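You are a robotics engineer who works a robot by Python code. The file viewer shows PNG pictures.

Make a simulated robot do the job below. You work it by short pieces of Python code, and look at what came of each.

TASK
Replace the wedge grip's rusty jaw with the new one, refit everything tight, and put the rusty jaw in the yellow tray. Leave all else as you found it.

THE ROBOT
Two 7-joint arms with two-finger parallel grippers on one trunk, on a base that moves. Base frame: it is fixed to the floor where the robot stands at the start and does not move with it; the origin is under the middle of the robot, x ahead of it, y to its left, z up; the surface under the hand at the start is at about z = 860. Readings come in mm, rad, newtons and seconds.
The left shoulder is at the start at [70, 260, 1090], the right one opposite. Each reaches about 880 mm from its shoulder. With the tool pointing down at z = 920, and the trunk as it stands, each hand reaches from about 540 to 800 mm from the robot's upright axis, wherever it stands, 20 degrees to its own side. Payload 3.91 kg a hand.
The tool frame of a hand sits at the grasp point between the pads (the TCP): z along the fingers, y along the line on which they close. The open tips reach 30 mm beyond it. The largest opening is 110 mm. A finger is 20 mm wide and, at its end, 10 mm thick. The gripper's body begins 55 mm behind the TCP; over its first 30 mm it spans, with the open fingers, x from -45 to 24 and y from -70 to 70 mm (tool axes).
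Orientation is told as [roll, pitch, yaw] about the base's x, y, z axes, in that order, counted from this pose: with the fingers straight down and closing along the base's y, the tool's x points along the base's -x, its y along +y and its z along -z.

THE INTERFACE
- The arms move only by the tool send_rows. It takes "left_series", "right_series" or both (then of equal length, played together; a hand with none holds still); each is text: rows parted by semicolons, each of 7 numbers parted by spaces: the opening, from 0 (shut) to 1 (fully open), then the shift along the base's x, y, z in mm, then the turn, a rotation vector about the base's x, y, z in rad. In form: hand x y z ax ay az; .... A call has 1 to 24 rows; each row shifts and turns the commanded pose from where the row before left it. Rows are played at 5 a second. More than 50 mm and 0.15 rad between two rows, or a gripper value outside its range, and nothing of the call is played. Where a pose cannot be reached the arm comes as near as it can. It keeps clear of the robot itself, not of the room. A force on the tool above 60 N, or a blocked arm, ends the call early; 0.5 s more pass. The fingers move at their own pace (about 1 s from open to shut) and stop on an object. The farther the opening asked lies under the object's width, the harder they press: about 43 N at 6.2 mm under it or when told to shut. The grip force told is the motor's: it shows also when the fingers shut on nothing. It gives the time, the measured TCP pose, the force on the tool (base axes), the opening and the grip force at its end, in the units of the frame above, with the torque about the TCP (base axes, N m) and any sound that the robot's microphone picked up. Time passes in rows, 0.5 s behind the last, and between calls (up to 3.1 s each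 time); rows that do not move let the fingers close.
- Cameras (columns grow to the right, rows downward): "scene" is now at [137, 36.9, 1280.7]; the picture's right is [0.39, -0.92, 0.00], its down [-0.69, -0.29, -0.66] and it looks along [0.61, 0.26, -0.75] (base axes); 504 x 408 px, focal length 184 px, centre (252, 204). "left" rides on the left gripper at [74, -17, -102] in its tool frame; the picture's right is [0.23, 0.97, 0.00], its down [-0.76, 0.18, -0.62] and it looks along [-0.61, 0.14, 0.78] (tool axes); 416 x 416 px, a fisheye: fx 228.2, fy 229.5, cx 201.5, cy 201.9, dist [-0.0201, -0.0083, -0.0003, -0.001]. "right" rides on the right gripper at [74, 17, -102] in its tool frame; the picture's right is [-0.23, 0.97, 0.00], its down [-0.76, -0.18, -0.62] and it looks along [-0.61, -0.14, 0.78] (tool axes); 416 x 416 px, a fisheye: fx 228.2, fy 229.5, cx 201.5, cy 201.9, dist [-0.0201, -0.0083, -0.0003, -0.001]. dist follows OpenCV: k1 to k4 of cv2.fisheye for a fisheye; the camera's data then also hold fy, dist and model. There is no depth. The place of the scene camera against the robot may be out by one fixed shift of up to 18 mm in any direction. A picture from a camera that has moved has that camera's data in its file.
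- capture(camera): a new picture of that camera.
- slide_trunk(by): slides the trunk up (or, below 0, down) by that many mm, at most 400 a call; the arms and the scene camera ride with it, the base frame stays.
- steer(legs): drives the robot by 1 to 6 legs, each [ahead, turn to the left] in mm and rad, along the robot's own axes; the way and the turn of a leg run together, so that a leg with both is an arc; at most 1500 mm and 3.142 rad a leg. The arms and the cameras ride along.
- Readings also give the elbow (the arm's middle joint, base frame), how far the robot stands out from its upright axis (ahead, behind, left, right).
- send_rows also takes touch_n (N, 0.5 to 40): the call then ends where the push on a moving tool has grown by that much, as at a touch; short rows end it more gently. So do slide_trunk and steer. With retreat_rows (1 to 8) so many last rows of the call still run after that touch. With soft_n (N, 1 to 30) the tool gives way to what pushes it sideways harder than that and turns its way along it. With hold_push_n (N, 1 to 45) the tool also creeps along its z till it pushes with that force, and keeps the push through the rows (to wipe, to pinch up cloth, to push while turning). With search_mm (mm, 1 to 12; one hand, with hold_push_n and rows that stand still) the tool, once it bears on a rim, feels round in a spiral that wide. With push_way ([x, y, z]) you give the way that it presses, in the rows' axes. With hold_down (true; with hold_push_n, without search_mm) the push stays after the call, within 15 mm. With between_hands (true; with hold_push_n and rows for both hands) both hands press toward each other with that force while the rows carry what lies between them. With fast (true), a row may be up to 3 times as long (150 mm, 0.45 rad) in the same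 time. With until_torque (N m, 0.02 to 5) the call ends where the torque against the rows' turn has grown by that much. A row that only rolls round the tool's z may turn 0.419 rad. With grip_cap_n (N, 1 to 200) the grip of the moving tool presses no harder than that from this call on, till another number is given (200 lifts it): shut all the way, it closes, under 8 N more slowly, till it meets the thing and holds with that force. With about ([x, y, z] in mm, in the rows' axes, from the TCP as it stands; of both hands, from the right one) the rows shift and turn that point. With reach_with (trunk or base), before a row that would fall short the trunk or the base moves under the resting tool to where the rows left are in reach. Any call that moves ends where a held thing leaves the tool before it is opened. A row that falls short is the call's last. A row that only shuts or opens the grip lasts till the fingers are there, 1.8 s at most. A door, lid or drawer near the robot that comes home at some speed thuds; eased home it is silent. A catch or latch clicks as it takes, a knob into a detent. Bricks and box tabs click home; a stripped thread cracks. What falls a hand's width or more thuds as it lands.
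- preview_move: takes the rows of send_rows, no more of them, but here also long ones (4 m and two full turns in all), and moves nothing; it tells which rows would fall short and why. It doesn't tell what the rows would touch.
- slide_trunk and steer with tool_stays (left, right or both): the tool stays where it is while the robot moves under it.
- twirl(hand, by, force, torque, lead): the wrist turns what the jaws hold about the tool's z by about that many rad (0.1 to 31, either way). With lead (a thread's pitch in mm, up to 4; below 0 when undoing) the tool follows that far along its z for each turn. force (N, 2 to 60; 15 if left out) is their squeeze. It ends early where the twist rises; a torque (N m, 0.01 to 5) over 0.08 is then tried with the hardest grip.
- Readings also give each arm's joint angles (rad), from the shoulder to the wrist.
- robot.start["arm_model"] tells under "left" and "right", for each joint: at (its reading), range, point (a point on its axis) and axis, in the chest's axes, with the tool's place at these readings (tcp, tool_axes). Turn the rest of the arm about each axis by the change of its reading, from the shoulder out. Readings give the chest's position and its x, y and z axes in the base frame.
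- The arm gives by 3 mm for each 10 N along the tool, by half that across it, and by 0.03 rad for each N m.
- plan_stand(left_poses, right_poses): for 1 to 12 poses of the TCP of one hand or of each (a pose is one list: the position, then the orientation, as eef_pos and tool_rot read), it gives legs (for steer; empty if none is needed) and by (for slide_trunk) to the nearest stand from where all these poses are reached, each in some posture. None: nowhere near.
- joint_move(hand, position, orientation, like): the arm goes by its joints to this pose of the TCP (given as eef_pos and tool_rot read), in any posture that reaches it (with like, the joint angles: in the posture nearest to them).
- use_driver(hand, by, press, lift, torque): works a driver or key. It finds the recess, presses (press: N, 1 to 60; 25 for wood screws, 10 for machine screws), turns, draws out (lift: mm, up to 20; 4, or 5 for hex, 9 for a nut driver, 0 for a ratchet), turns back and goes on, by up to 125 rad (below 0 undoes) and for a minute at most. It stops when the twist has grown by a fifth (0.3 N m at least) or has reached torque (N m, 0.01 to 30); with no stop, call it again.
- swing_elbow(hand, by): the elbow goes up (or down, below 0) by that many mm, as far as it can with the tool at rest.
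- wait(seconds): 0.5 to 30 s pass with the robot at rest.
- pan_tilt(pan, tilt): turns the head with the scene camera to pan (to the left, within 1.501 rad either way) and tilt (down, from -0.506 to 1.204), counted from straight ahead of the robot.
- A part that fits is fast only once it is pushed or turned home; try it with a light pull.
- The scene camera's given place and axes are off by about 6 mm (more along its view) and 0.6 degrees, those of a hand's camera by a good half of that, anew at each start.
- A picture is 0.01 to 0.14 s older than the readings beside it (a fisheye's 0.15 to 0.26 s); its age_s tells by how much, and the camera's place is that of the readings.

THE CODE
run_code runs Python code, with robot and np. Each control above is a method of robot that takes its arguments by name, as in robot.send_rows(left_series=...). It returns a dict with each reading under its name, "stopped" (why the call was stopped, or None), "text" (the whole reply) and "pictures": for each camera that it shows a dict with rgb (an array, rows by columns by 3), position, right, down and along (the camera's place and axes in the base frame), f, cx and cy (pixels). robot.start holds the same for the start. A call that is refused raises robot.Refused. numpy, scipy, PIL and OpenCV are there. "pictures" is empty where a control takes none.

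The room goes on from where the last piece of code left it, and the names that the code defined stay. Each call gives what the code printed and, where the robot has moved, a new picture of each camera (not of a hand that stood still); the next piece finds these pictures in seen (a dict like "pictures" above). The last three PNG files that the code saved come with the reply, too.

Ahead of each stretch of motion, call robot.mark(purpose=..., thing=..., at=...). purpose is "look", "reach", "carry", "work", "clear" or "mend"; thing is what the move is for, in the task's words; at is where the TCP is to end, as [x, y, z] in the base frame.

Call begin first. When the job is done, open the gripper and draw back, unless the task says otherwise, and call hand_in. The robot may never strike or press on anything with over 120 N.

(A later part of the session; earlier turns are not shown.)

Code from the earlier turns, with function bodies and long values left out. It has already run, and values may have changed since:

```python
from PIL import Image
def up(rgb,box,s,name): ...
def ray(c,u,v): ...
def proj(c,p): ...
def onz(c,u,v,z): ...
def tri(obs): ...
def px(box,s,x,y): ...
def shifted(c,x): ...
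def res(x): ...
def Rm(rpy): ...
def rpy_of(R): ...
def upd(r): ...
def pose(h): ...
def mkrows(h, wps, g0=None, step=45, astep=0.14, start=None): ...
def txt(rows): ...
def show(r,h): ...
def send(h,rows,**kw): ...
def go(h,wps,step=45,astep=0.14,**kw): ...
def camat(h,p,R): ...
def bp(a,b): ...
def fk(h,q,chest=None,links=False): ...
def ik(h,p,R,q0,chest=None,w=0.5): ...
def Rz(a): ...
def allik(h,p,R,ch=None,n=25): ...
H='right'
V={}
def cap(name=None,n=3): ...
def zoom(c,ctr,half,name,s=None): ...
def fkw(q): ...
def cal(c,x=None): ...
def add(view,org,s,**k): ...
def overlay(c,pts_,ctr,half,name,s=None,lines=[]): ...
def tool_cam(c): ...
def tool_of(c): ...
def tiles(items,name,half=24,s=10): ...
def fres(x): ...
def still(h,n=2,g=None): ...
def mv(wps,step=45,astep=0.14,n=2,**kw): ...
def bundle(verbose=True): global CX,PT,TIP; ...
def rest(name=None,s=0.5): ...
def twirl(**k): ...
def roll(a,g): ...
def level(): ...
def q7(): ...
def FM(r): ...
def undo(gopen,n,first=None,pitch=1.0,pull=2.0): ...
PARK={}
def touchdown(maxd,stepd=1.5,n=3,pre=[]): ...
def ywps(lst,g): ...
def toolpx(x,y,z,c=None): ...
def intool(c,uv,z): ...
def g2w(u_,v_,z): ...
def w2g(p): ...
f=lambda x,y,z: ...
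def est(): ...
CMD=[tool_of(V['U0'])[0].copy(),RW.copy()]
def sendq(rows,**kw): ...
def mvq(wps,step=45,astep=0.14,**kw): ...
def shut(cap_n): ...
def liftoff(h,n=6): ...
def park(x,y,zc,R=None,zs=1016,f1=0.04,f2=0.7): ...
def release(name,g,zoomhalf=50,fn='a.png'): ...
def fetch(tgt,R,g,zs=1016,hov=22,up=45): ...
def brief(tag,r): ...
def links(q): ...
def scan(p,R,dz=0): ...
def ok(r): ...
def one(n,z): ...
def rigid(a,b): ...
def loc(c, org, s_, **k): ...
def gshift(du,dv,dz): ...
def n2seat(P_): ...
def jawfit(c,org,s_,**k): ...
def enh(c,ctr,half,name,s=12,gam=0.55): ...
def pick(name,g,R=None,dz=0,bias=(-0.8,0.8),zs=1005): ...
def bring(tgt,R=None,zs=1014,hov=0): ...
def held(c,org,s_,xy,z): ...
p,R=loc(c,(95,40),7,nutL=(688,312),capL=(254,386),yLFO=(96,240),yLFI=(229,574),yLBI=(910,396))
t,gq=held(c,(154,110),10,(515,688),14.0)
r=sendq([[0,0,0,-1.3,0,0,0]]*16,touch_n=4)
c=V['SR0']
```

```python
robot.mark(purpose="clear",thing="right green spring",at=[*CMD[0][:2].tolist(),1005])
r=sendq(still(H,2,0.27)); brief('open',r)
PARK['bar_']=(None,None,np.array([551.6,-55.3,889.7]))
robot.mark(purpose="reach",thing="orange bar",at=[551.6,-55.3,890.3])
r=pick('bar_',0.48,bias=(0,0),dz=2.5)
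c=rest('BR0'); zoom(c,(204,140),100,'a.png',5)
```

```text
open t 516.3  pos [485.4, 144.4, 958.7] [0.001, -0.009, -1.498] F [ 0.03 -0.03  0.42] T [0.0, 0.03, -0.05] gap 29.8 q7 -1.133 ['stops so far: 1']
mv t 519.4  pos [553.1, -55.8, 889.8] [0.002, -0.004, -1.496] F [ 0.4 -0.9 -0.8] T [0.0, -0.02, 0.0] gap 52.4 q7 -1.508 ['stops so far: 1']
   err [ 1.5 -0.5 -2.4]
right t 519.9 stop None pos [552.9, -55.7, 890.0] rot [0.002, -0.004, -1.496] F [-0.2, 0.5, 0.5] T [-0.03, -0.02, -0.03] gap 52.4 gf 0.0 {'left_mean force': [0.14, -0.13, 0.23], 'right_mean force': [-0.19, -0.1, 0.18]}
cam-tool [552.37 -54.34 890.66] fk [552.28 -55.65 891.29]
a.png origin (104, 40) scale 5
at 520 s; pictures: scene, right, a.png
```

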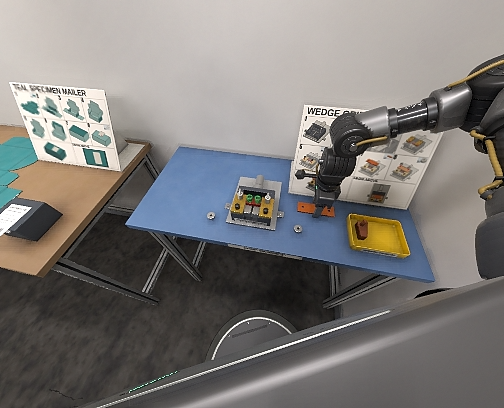

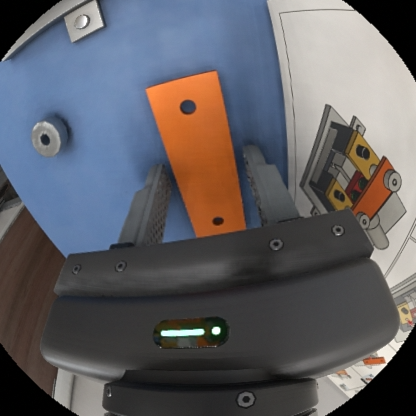

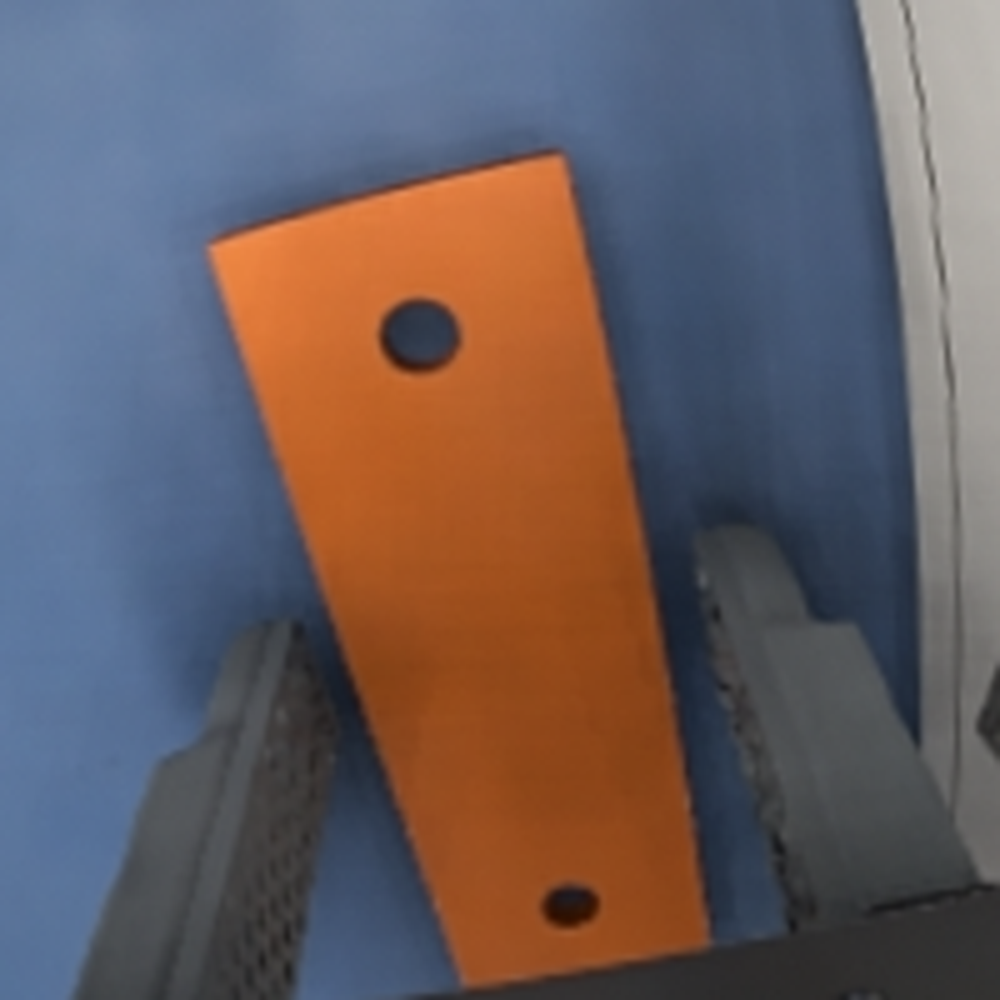

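```python
robot.mark(purpose="carry",thing="orange bar",at=g2w(0,1.8,976).tolist())
shut(25)
r=bring(g2w(0,1.5,1002),zs=1012)
c=rest('BR1'); zoom(c,(204,140),100,'a.png',5); overlay(c,[PT[k] for k in ['nutL','capL','capR','yLFI','yLFO','yLBI','yLBO','yRFI','yRFO','yRBI','yRBO','pinL','pinR','nutR','plateFL']],(175,110),70,'b.png',8); print(w2g(c['tcp']))
overlay(V['Q'],[PT[k] for k in ['nutL','capL','capR','yLFI','yLFO','yLBI','yLBO','yRFI','yRFO','yRBI','yRBO','pinL','pinR','nutR','plateFL']],(175,110),70,'c.png',8)
```

```text
shut t 521.3  pos [553.2, -55.7, 889.9] [0.001, -0.004, -1.496] F [-0.01  0.15  0.15] T [0.0, 0.04, 0.05] gap 41.3 q7 -1.51 ['stops so far: 1']
   grip 23.5
mv t 524.0  pos [492.5, 160.1, 1001.2] [0.002, -0.004, -1.496] F [ 0.2  1.5 -0.8] T [0.01, -0.01, 0.0] gap 41.3 q7 -1.154 ['stops so far: 1']
   err [ 0.85  1.38 -0.8 ]
right t 524.5 stop None pos [490.8, 158.1, 1001.4] rot [0.002, -0.004, -1.496] F [-0.3, 0.2, -1.0] T [0.02, 0.01, 0.01] gap 41.3 gf 23.8 {'left_mean force': [-0.09, -0.02, -0.06], 'right_mean force': [0.1, -0.03, -0.71]}
cam-tool [ 491.64  158.98 1001.54] fk [ 491.41  158.71 1001.88]
a.png origin (104, 40) scale 5
b.png origin (105, 40) scale 8
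[  -0.89    0.94 1001.4 ]
c.png origin (105, 40) scale 8
at 525 s; pictures: scene, right, a.png, b.png, c.png
```

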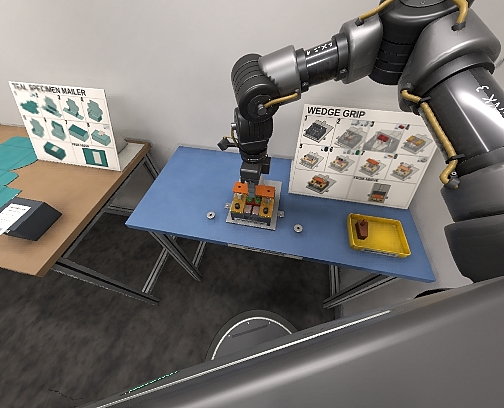

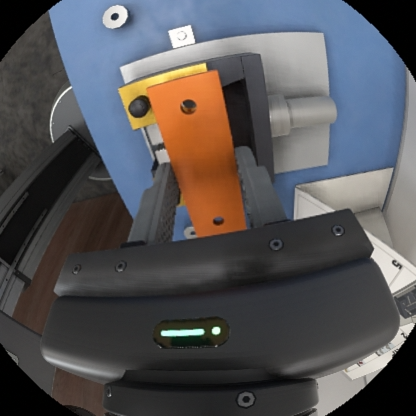

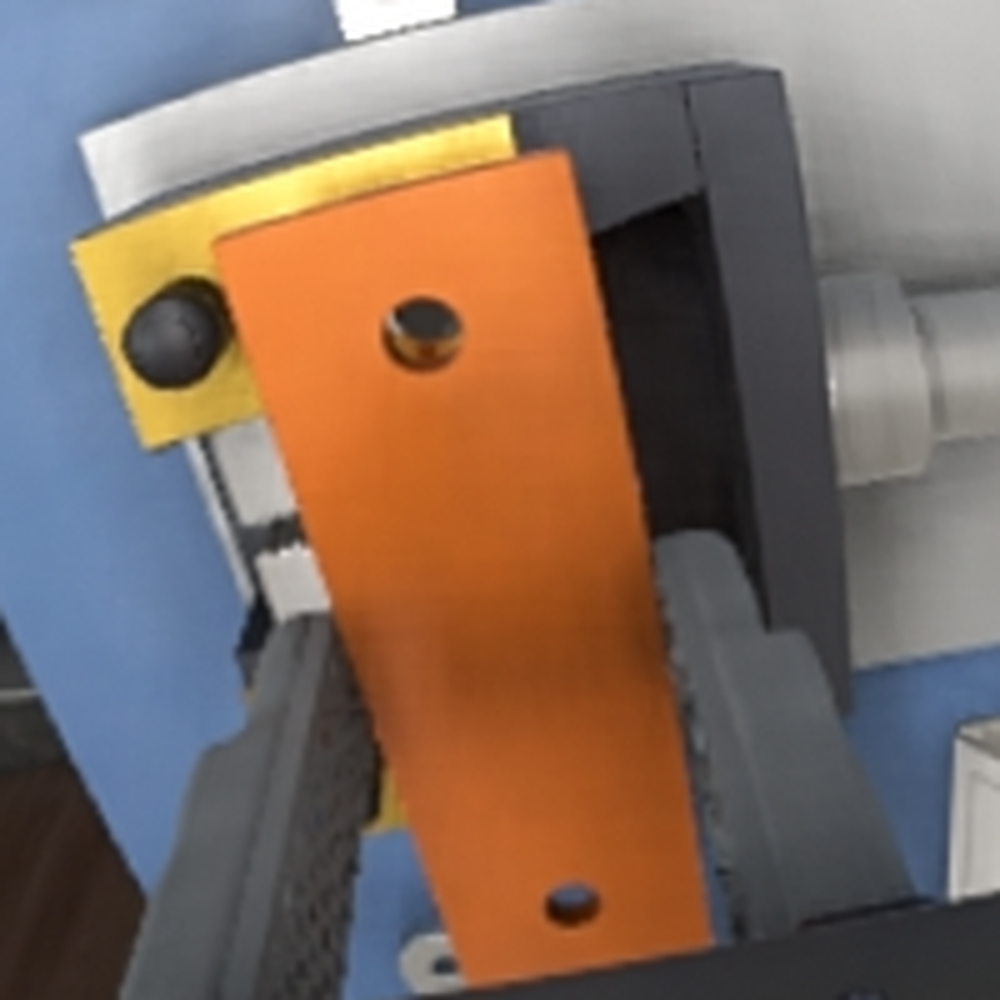

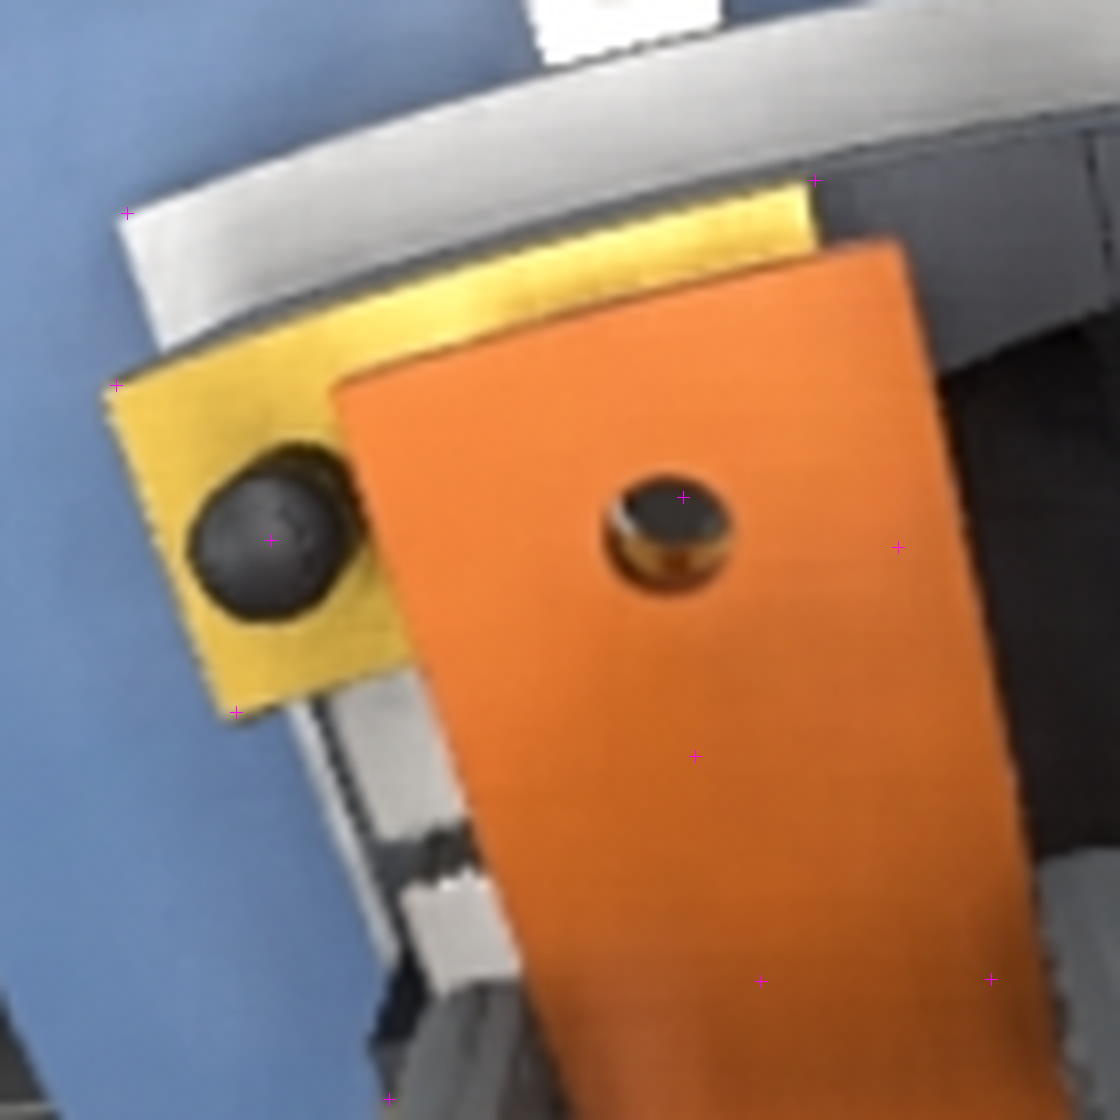

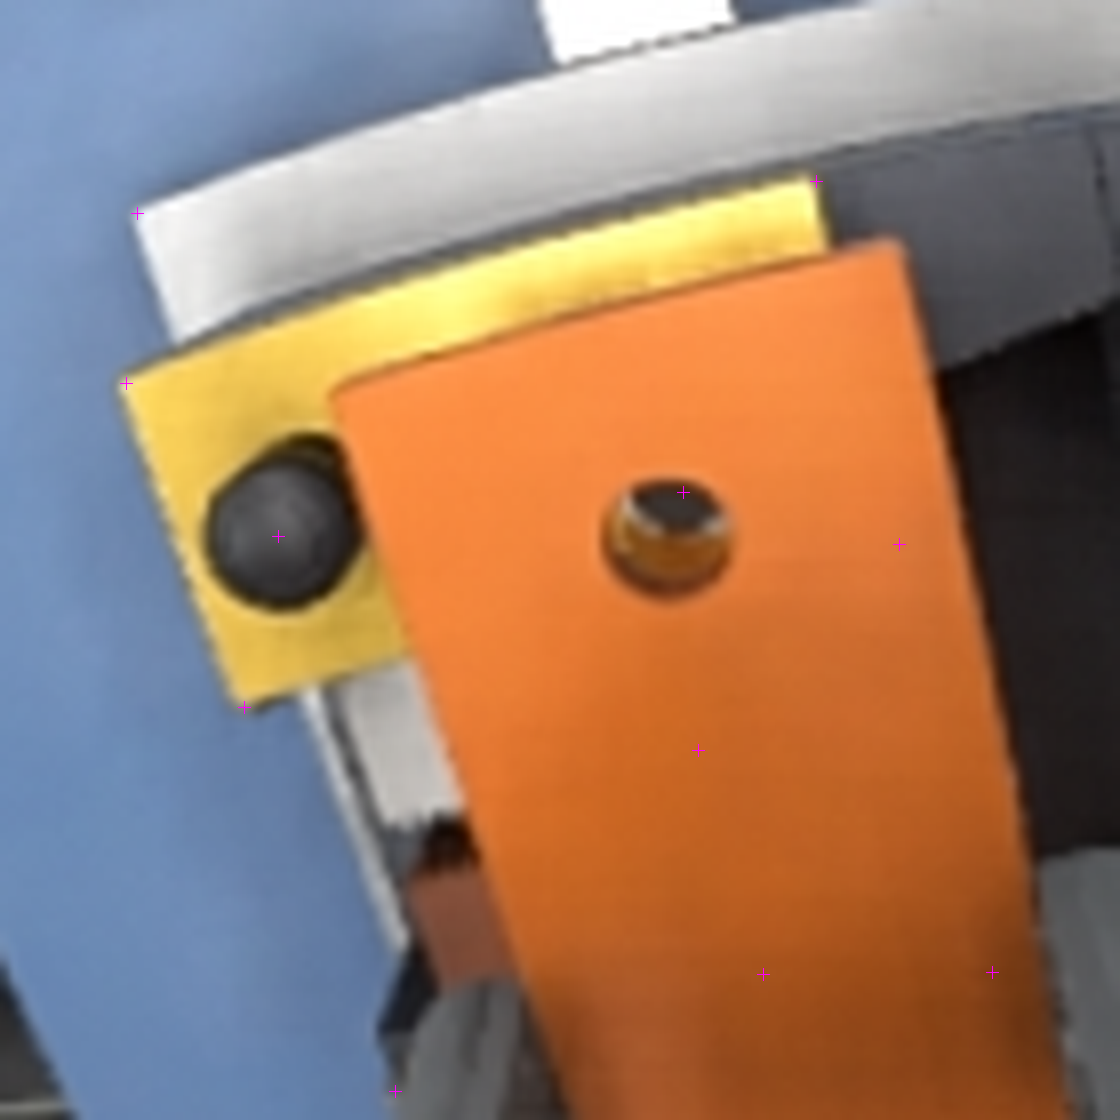

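```python
c=V['BR1']
p,R=loc(c,(105,40),8,nutL=(673,501),capL=(264,545),yLFO=(104,390),yLFI=(230,722),plateFL=(118,219))
for xy in [(423,333),(573,904)]:
    t,gq=held(c,(104,40),5,xy,24.3); print(t,gq)
c=V['Q']
p,R=loc(c,(105,40),8,nutL=(678,484),capL=(279,535),yLFO=(119,381),yLFI=(245,709),plateFL=(135,212))
for xy in [(422,335),(573,907)]:
    t,gq=held(c,(104,40),5,xy,24.3); print(t,gq)
c=V['P']
p,R=loc(c,(104,40),5,nutL=(420,368),capL=(133,390),yLFO=(24,279),yLFI=(116,506),plateFL=(46,150))
for xy in [(422,335),(573,907)]:
    t,gq=held(c,(104,40),5,xy,24.3); print(t,gq)
```

```text
loc [   0.33    1.4  1001.14] shift [ 0.85  0.2  -0.32] yaw -1.4950 res [-0.1  0.2 -0.2  0.2  0.5  0.1 -0.2 -0.5  0.2 -0.1]
[44.38  0.09 24.3 ] [  0.45  45.67 976.64]
[-44.58   0.15  24.3 ] [  0.59 -43.28 977.04]
loc [  -0.12    0.78 1003.38] shift [ 0.2  -0.42 -0.04] yaw -1.4963 res [ 0.2  0.5 -0.4 -0.1  0.5  0.  -0.4 -0.5  0.   0. ]
[44.17 -0.08 24.3 ] [ -0.26  44.93 979.04]
[-45.2    0.04  24.3 ] [ -0.18 -44.43 979.11]
loc [ -0.37   1.58 976.32] shift [-0.51 -0.31  0.07] yaw -1.4963 res [ 0.1  0.3 -0.3  0.   0.4 -0.4 -0.2 -0.1  0.1  0.1]
[44.17 -0.08 24.3 ] [ -0.52  45.78 952.07]
[-45.2    0.04  24.3 ] [ -0.44 -43.58 951.96]
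at 525 s; pictures: none, as the robot has not moved
```

```python
d=gshift(-0.5,-0.6,-3)
r=sendq([[0,*d,0,0,0]]+still(H,1,0)); brief('corr',r)
r=sendq([[0,0,0,-1.1,0,0,0]]*9,touch_n=3); brief('dn',r); print(w2g(np.array(r['right_eef_pos'])))
if not r['stopped'] and FM(r)[2]<1:
    r=sendq([[0,0,0,-1.5,0,0,0]]*11,touch_n=4); brief('dn',r); print(w2g(np.array(r['right_eef_pos'])))
c=rest('BR2'); zoom(c,(204,140),100,'a.png',5)
```

```text
corr t 525.4  pos [491.8, 159.1, 997.4] [0.002, -0.002, -1.496] F [ 0.2  0.3 -0.5] T [-0.03, 0.0, -0.05] gap 41.3 q7 -1.152 ['stops so far: 1']
dn t 527.6  pos [491.6, 159.0, 988.3] [0.002, -0.004, -1.496] F [-0.3 -0.2 -0.8] T [-0.01, 0.0, 0.04] gap 41.3 q7 -1.154 ['stops so far: 1']
[ -0.03   1.78 988.3 ]
dn t 530.2 stopped in row 10 (right hand): the force on the tool change pos [491.8, 158.8, 977.0] [0.002, -0.004, -1.496] F [0.1 0.1 0.2] T [-0.02, 0.01, 0.03] gap 41.3 q7 -1.159 ['stops so far: 1']
[  0.16   1.57 977.  ]
right t 530.7 stop None pos [491.8, 158.8, 977.0] rot [0.002, -0.004, -1.496] F [-0.4, 0.1, 0.2] T [-0.02, 0.01, 0.02] gap 41.3 gf 24.1 {'left_mean force': [0.09, 0.01, 0.12], 'right_mean force': [0.11, -0.07, 0.41]}
cam-tool [490.96 159.44 976.35] fk [490.61 158.57 977.78]
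a.png origin (104, 40) scale 5
at 531 s; pictures: scene, right, a.png
```

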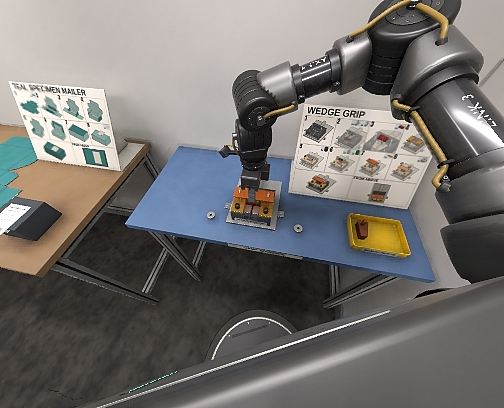

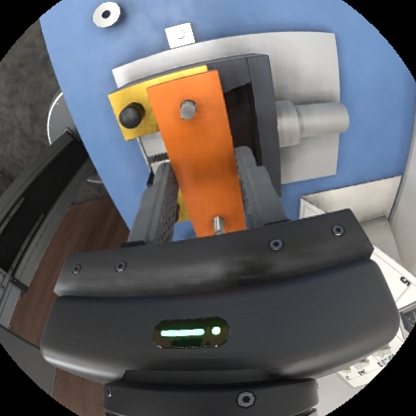

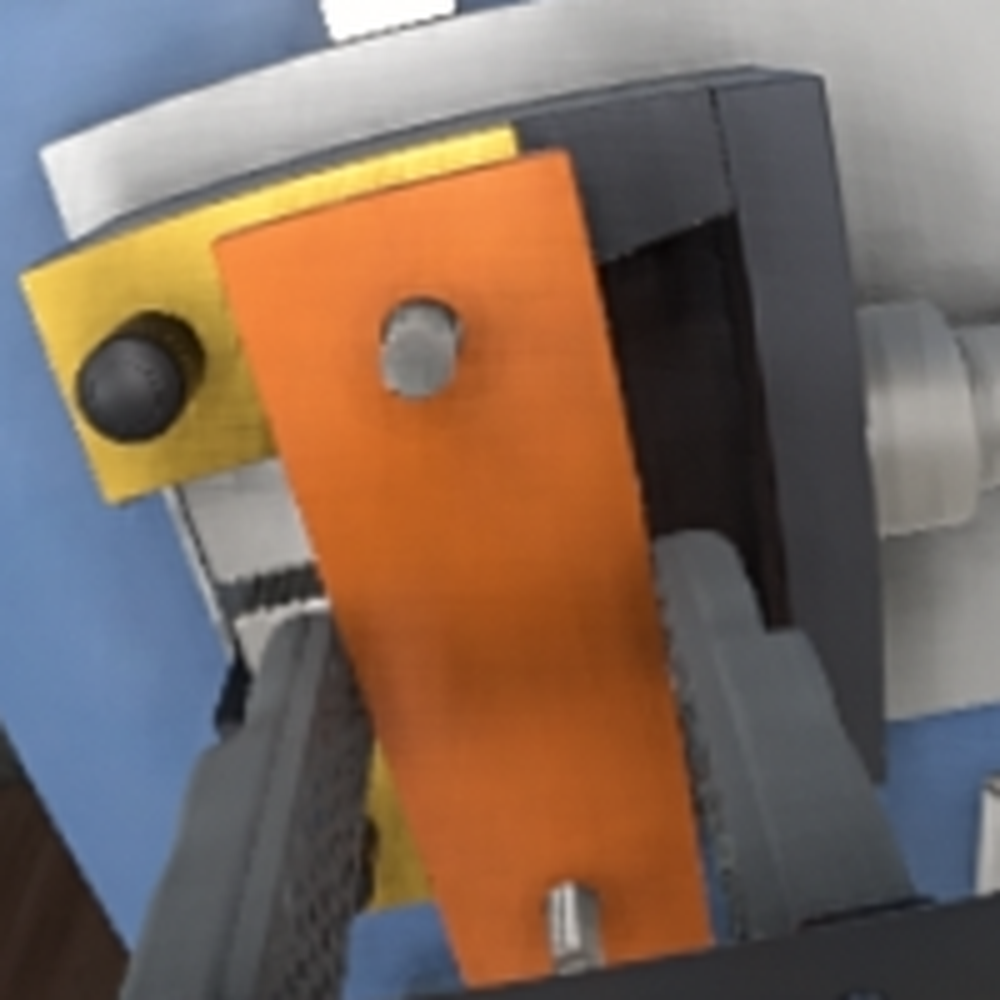

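```python
for k,uv in [('SL0',(137.5,170.5)),('SR0',(116,120)),('BR0',(45,138.5))]:
    o,d=ray(cal(V[k]),*uv); print(k,o+d*(871.8-o[2])/d[2])
for k,uv in [('SL1',(117,22)),('BR1',(115,17)),('BR2',(106,14))]:
    o,d=ray(cal(V[k]),*uv); print(k,o+d*(871.8-o[2])/d[2])
for k in 'DEFGHIJKLMNO': 
    c=V[k]; print(k,c['tcp'],w2g(c['tcp']),'yaw %.2f'%rpy_of(c['R'])[2],c.get('gap'))
print(robot.start['arm_model']['right'] if False else [j['range'] for j in robot.start['arm_model']['right']['joints']] if 'joints' in robot.start['arm_model']['right'] else robot.start['arm_model']['right'].keys())
ims=[V[k]['rgb'][110:230,144:264] for k in 'DEFGHIJKLMNO']
M=np.vstack([np.hstack(ims[i*4:i*4+4]) for i in range(3)])
Image.fromarray(M).resize((M.shape[1]*3,M.shape[0]*3),Image.LANCZOS).save('a.png')
```

```text
SL0 [450.9   -5.79 871.8 ]
SR0 [450.86  -6.15 871.8 ]
BR0 [451.09  -5.62 871.8 ]
SL1 [424.69 291.79 871.8 ]
BR1 [424.67 291.55 871.8 ]
BR2 [424.24 292.78 871.8 ]
D [487.  203.8 985.2] [ -1.26  46.8  985.2 ] yaw -1.50 34.2
E [487.8 201.  983.9] [ -0.67  43.95 983.9 ] yaw -1.50 26.8
F [489.4 203.9 985.9] [  1.14  46.72 985.9 ] yaw -1.57 41.8
G [487.3 202.  985.4] [ -1.1   44.98 985.4 ] yaw 1.91 37.0
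H [488.8 204.8 989.8] [  0.61  47.66 989.8 ] yaw -1.32 39.7
I [ 488.7  203.2 1012. ] [   0.39   46.08 1012.  ] yaw -0.12 25.0
J [424.9 295.4 889.3] [-56.32 142.8  889.3 ] yaw -1.50 36.2
K [495.7 113.1 999.1] [  0.62 -44.3  999.1 ] yaw 1.58 36.3
L [495.4 112.2 985.3] [  0.25 -45.17 985.3 ] yaw 1.06 26.1
M [495.3 111.6 988.6] [  0.11 -45.76 988.6 ] yaw 0.01 26.5
N [450.6  -4.4 892.3] [ -53.16 -158.09  892.3 ] yaw 0.00 36.4
O [492.  156.7 997.7] [  0.2   -0.54 997.7 ] yaw -1.50 53.2
dict_keys(['at', 'range', 'point', 'axis', 'slides', 'tcp', 'tool_axes'])
at 531 s; pictures: a.png
```

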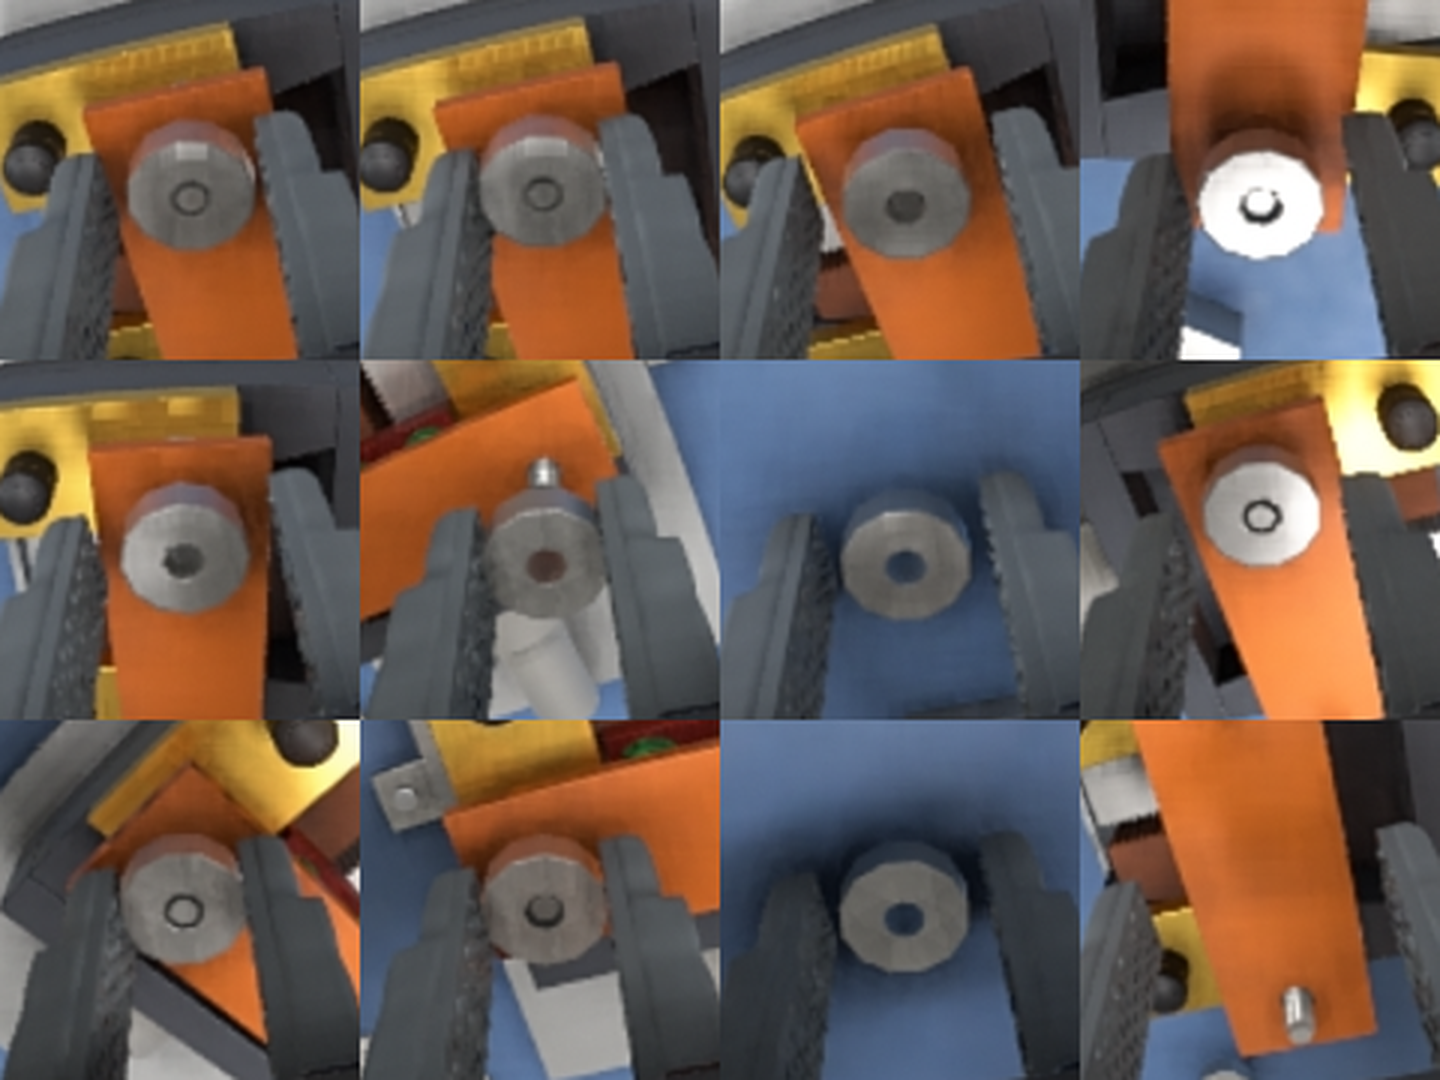

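```python
print(robot.start['arm_model']['right']['range'])
robot.mark(purpose="clear",thing="orange bar",at=[*CMD[0][:2].tolist(),1005])
r=sendq(still(H,2,0.46)); brief('open',r)
PARK['nutL_']=(None,None,np.array([424.6,292.3,892.5])); PARK['nutR_']=(None,None,np.array([451.0,-5.6,892.5]))
robot.mark(purpose="reach",thing="left thumb nut",at=PARK['nutL_'][2].tolist())
r=pick('nutL_',0.35,R=Rm([0,0,-0.976]),bias=(0,0),dz=0.8)
c=rest('NL0'); zoom(c,(204,170),50,'a.png',10)
```

```text
[[-1.15192, 2.96706], [-0.40143, 2.56563], [-2.56563, 2.56563], [0.03491, 2.51327], [-1.46608, 1.46608], [-2.00713, 2.00713], [-3.00197, 3.00197]]
open t 531.4  pos [491.9, 159.0, 976.8] [0.001, -0.004, -1.496] F [-0.47 -0.16  0.27] T [-0.01, -0.04, -0.03] gap 50.3 q7 -1.159 ['stops so far: 1']
mv t 534.0  pos [425.5, 291.9, 893.7] [-0.003, -0.006, -0.977] F [-0.8 -0.7  0.6] T [0.01, 0.0, 0.0] gap 38.5 q7 -1.653 ['stops so far: 1']
   err [ 0.9 -0.4  0.4]
right t 534.5 stop None pos [425.3, 291.8, 893.9] rot [-0.003, -0.006, -0.977] F [-0.5, 0.1, 0.4] T [0.01, 0.01, 0.01] gap 38.5 gf 0.1 {'left_mean force': [0.24, -0.41, -0.19], 'right_mean force': [-0.05, -0.12, 0.24]}
cam-tool [425.02 292.61 892.13] fk [424.76 291.94 893.96]
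a.png origin (154, 120) scale 10
at 535 s; pictures: scene, right, a.png
```

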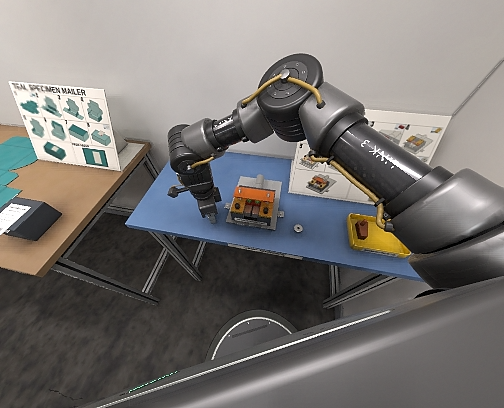

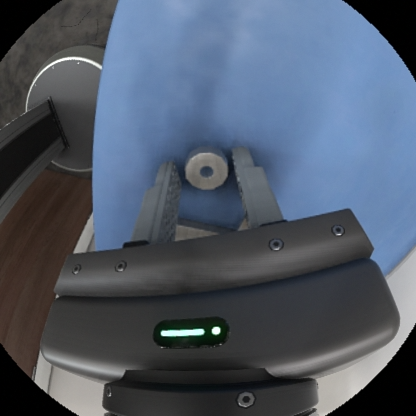

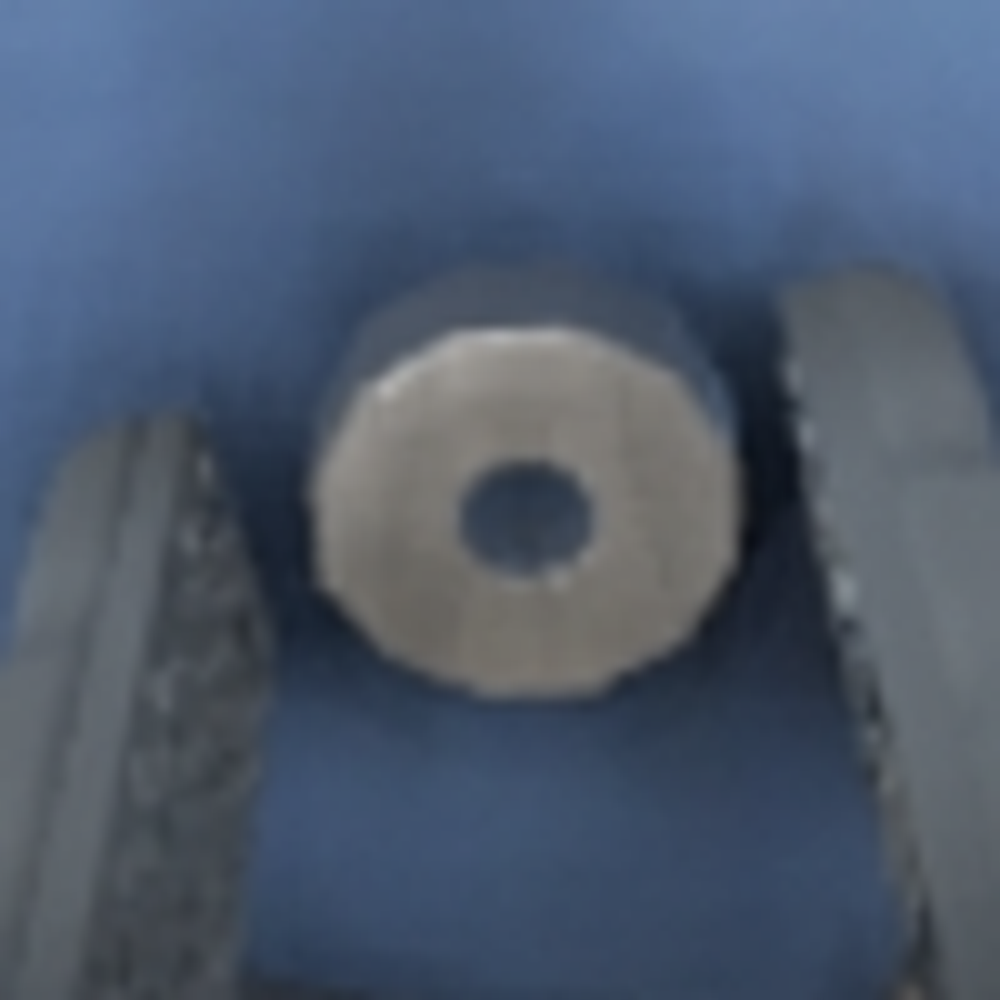

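```python
c=V['NL0']; p,R=tool_of(c); print(p)
for z in (20.5,21.5,22.5): print(held(c,(154,120),10,(528,519),z)[0], toolpx(0,0,z,c))
# width check for depth
for z in (20.5,22.5):
    a=intool(c,px((154,120),10,311,520),z); b=intool(c,px((154,120),10,745,510),z); print(z,np.linalg.norm(a-b))
```

```text
[425.19 292.12 893.19]
[ 1.8   1.04 20.5 ] [205.32 174.09]
[ 1.22  0.93 21.5 ] [205.3  173.28]
[ 0.64  0.81 22.5 ] [205.28 172.47]
20.5 27.51760918022148
22.5 27.959938934889895
at 535 s; pictures: none, as the robot has not moved
```

```python
robot.mark(purpose="carry",thing="left thumb nut",at=g2w(0,45.3,989).tolist())
d=R@np.array([1.2,0.8,0]); d[2]=-0.8
r=sendq([[0.3,*d,0,0,0]]+[[0,0,0,0,0,0,0]]+still(H,2,0),grip_cap_n=20); brief('shut',r)
r=bring(g2w(0,45.3,1004),R=Rm([0,0,0.05]),zs=1012)
c=rest('NL1'); zoom(c,(204,160),50,'a.png',10); overlay(c,[PT[k] for k in ['nutL','capL','capR','yLFI','yLFO','yLBI','yLBO','yRFI','yRFO','yRBI','yRBO','nutR','plateFL']],(230,140),80,'b.png',7); print(w2g(c['tcp']))
```

```text
shut t 536.0  pos [424.2, 293.3, 893.2] [-0.005, -0.007, -0.98] F [ 0.18 -0.09  0.57] T [-0.02, -0.02, -0.03] gap 26.7 q7 -1.655 ['stops so far: 1']
mv t 538.9  pos [488.9, 202.6, 1004.6] [-0.003, -0.005, 0.051] F [-0.5  0.  -1.1] T [0.0, 0.01, 0.01] gap 26.7 q7 -2.641 ['stops so far: 1']
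   err [0.53 0.2  0.6 ]
right t 539.4 stop None pos [488.9, 202.7, 1004.7] rot [-0.003, -0.005, 0.051] F [0.6, -0.4, -1.4] T [0.0, -0.01, 0.03] gap 26.7 gf 20.9 {'left_mean force': [-0.15, -0.23, -0.19], 'right_mean force': [0.3, -0.29, -0.75]}
cam-tool [ 488.98  202.52 1003.72] fk [ 489.61  202.77 1004.2 ]
a.png origin (154, 110) scale 10
b.png origin (150, 60) scale 7
[   0.55   45.56 1004.7 ]
at 539 s; pictures: scene, right, a.png, b.png
```

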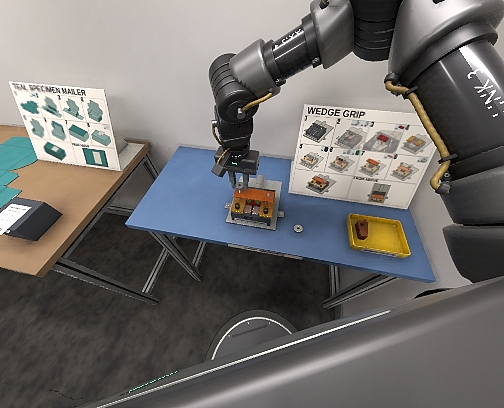

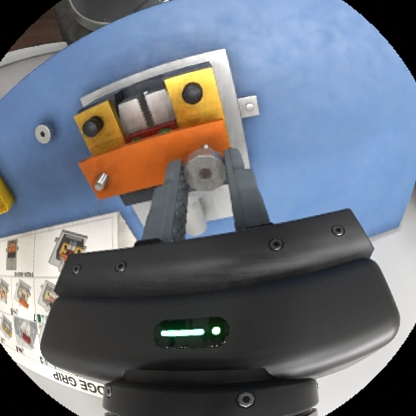

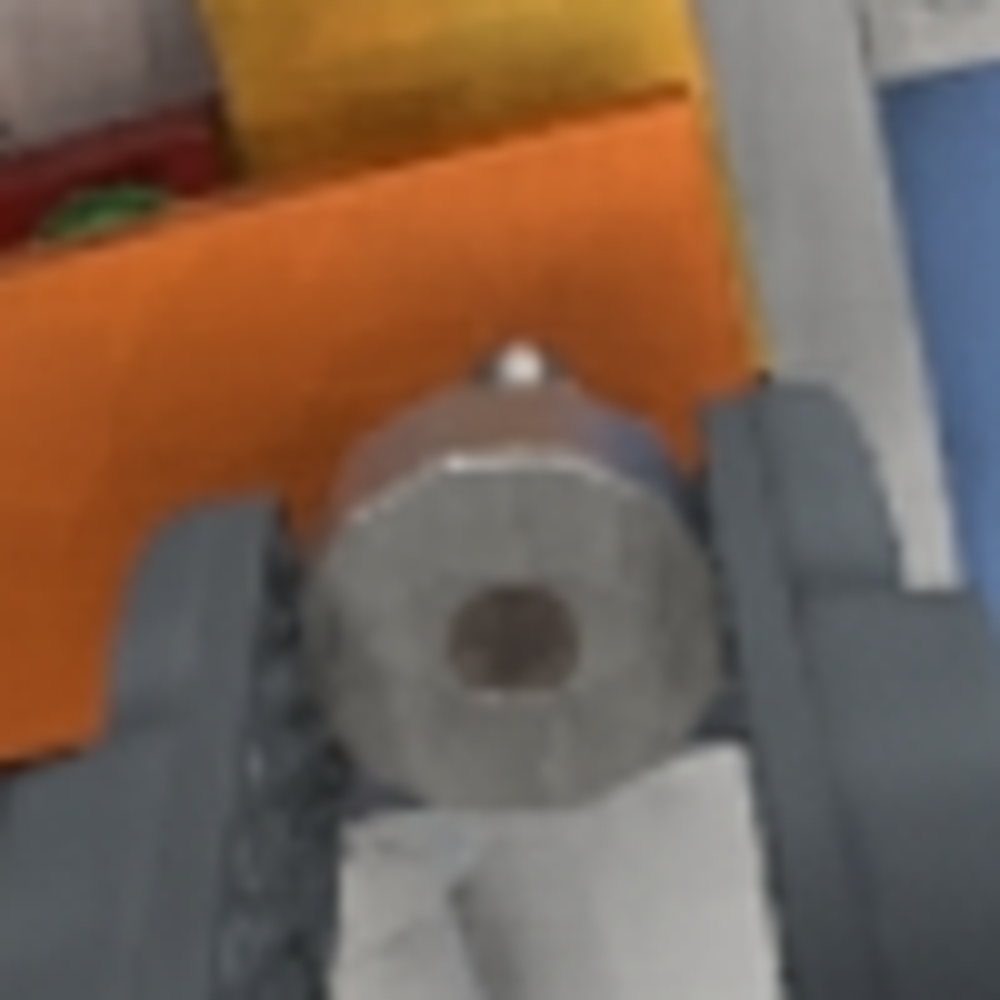

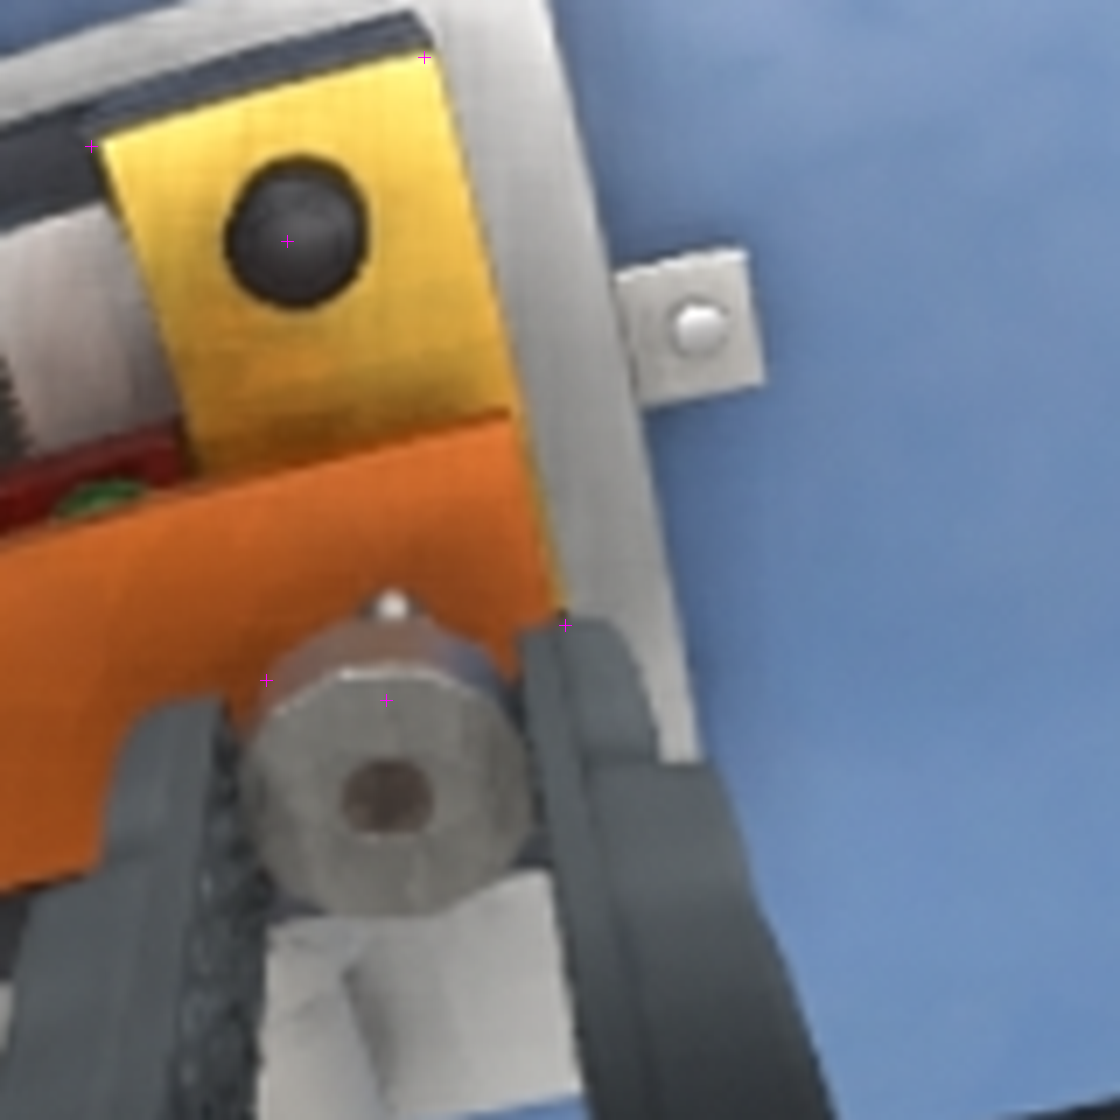

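```python
c=V['NL1']
ks=['nutL','capL','capR','yLFI','yLFO','yRFI','yRFO','nutR','plateFL','plateFR']
overlay(c,[PT[k] for k in ks],(150,130),80,'a.png',7)
overlay(V['I'],[PT[k] for k in ks],(150,130),80,'b.png',7)
```

```text
a.png origin (70, 50) scale 7
b.png origin (70, 50) scale 7
at 539 s; pictures: a.png, b.png
```

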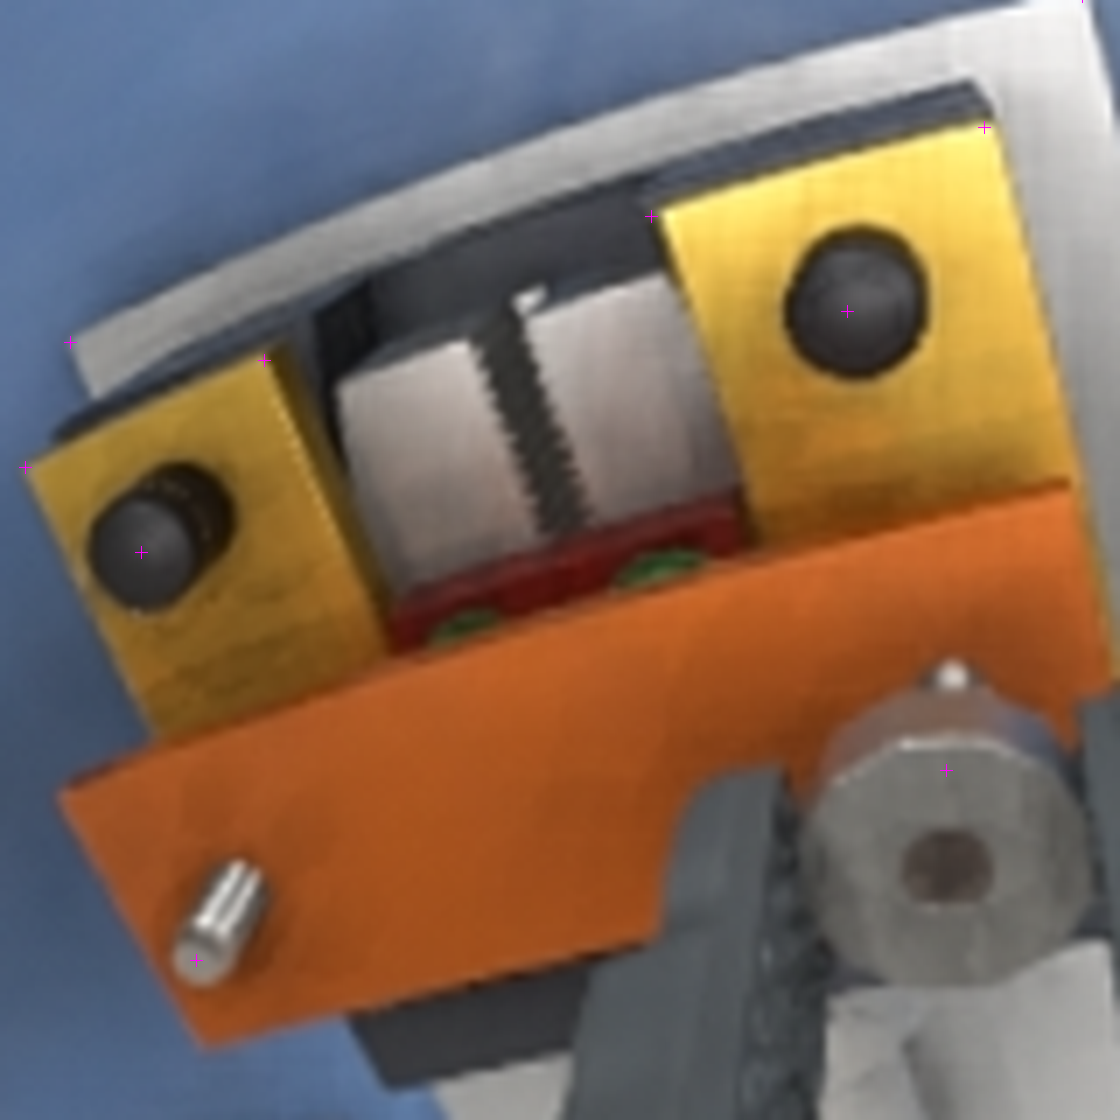

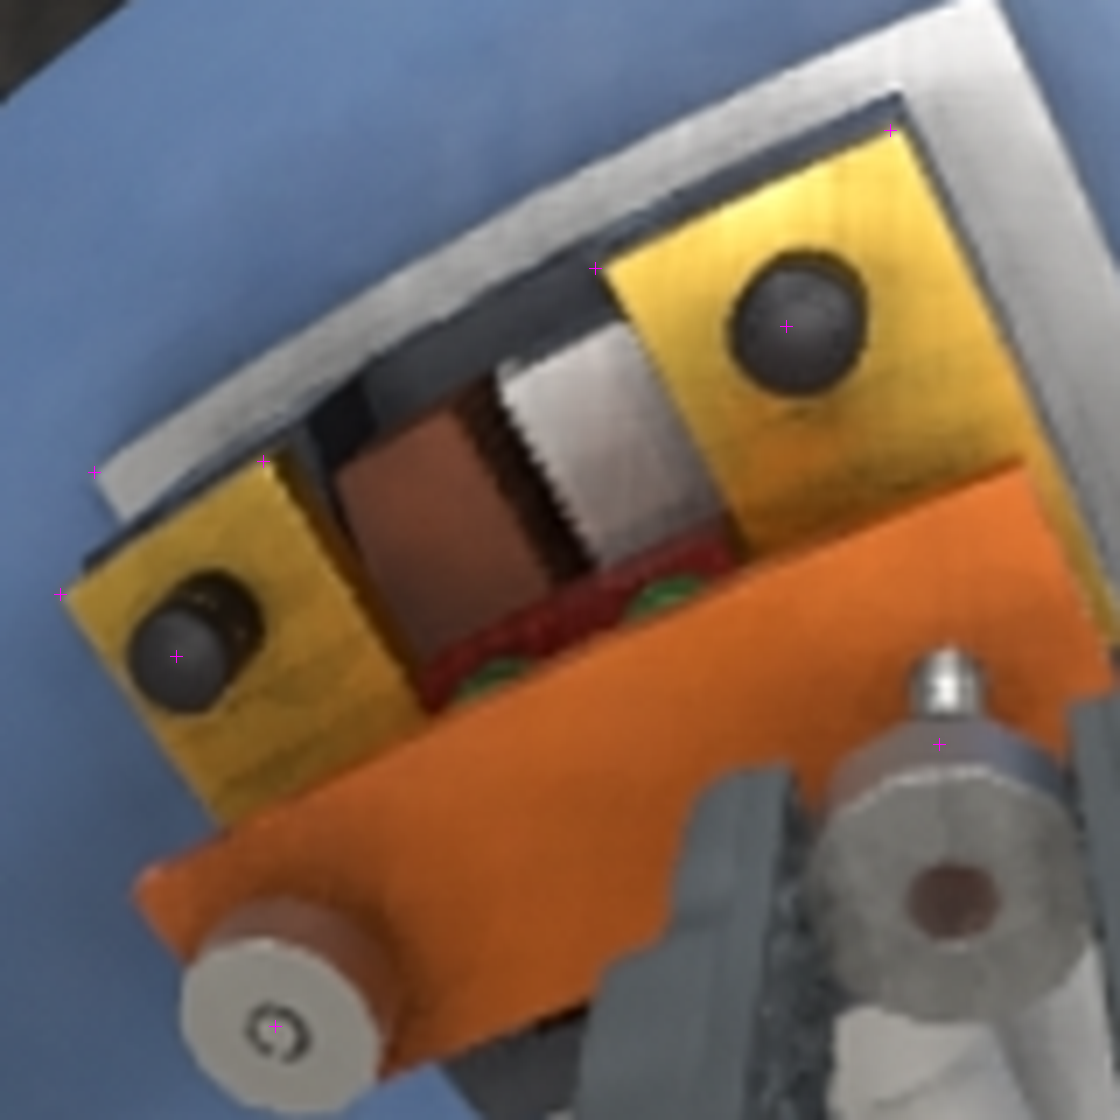

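```python
c=V['NL1']
p,R=loc(c,(70,50),7,nutR=(201,961),capL=(857,311),capR=(143,554),yLFO=(992,123),yLFI=(662,213),plateFR=(72,343))
for z in (20.6,21.4):
    t,gq=held(c,(154,110),10,(514,640),z); print(t,gq,'bottom',w2g(p+R@np.array([t[0],t[1],z+12])))
print(w2g(CMD[0]))
# stud base front, seen at (952,660)
for z in (952.6,): 
    o,d=ray(cal(c),*px((70,50),7,952,660)); print(w2g(o+d*(z-o[2])/d[2]))
```

```text
loc [   0.59   44.53 1003.87] shift [ 0.09 -0.96 -0.44] yaw 0.0510 res [ 0.   0.  -0.1 -0.2  0.4 -0.3  0.1  0.4 -0.6  0.2  0.2 -0.2]
[ 0.43 -0.18 20.6 ] [  0.29  44.33 983.26] bottom [  0.36  44.31 971.27]
[-0.05 -0.28 21.4 ] [  0.76  44.22 982.47] bottom [  0.84  44.2  970.47]
[  -0.    45.3 1004. ]
[ -6.22  46.74 952.6 ]
at 539 s; pictures: none, as the robot has not moved
```

```python
d=gshift(-0.6,0.9,-3)
r=sendq([[0,*d,0,0,0]]+still(H,1,0)); brief('corr',r)
r=sendq([[0,0,0,-1.0,0,0,0]]*16,touch_n=3); brief('dn',r); print(w2g(np.array(r['right_eef_pos'])))
c=rest('NL2'); zoom(c,(204,160),50,'a.png',10)
```

```text
corr t 539.9  pos [488.6, 204.0, 1001.3] [-0.003, -0.005, 0.051] F [-0.4 -0.1 -0.6] T [0.0, -0.03, -0.02] gap 26.7 q7 -2.637 ['stops so far: 1']
dn t 542.2 stopped in row 9 (right hand): the force on the tool changed pos [487.7, 202.5, 994.2] [-0.003, -0.005, 0.051] F [ 0.2 -1.3 -1.2] T [-0.05, -0.06, 0.02] gap 26.7 q7 -2.637 ['stops so far: 1']
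[ -0.66  45.45 994.2 ]
right t 542.7 stop None pos [487.7, 202.6, 994.4] rot [-0.003, -0.005, 0.051] F [1.3, -0.6, -1.6] T [0.01, 0.02, -0.01] gap 26.7 gf 21.1 {'left_mean force': [0.11, -0.39, -0.04], 'right_mean force': [0.13, -0.07, -1.27]}
cam-tool [489.68 202.78 993.15] fk [488.18 204.03 993.75]
a.png origin (154, 110) scale 10
at 543 s; pictures: scene, right, a.png
```

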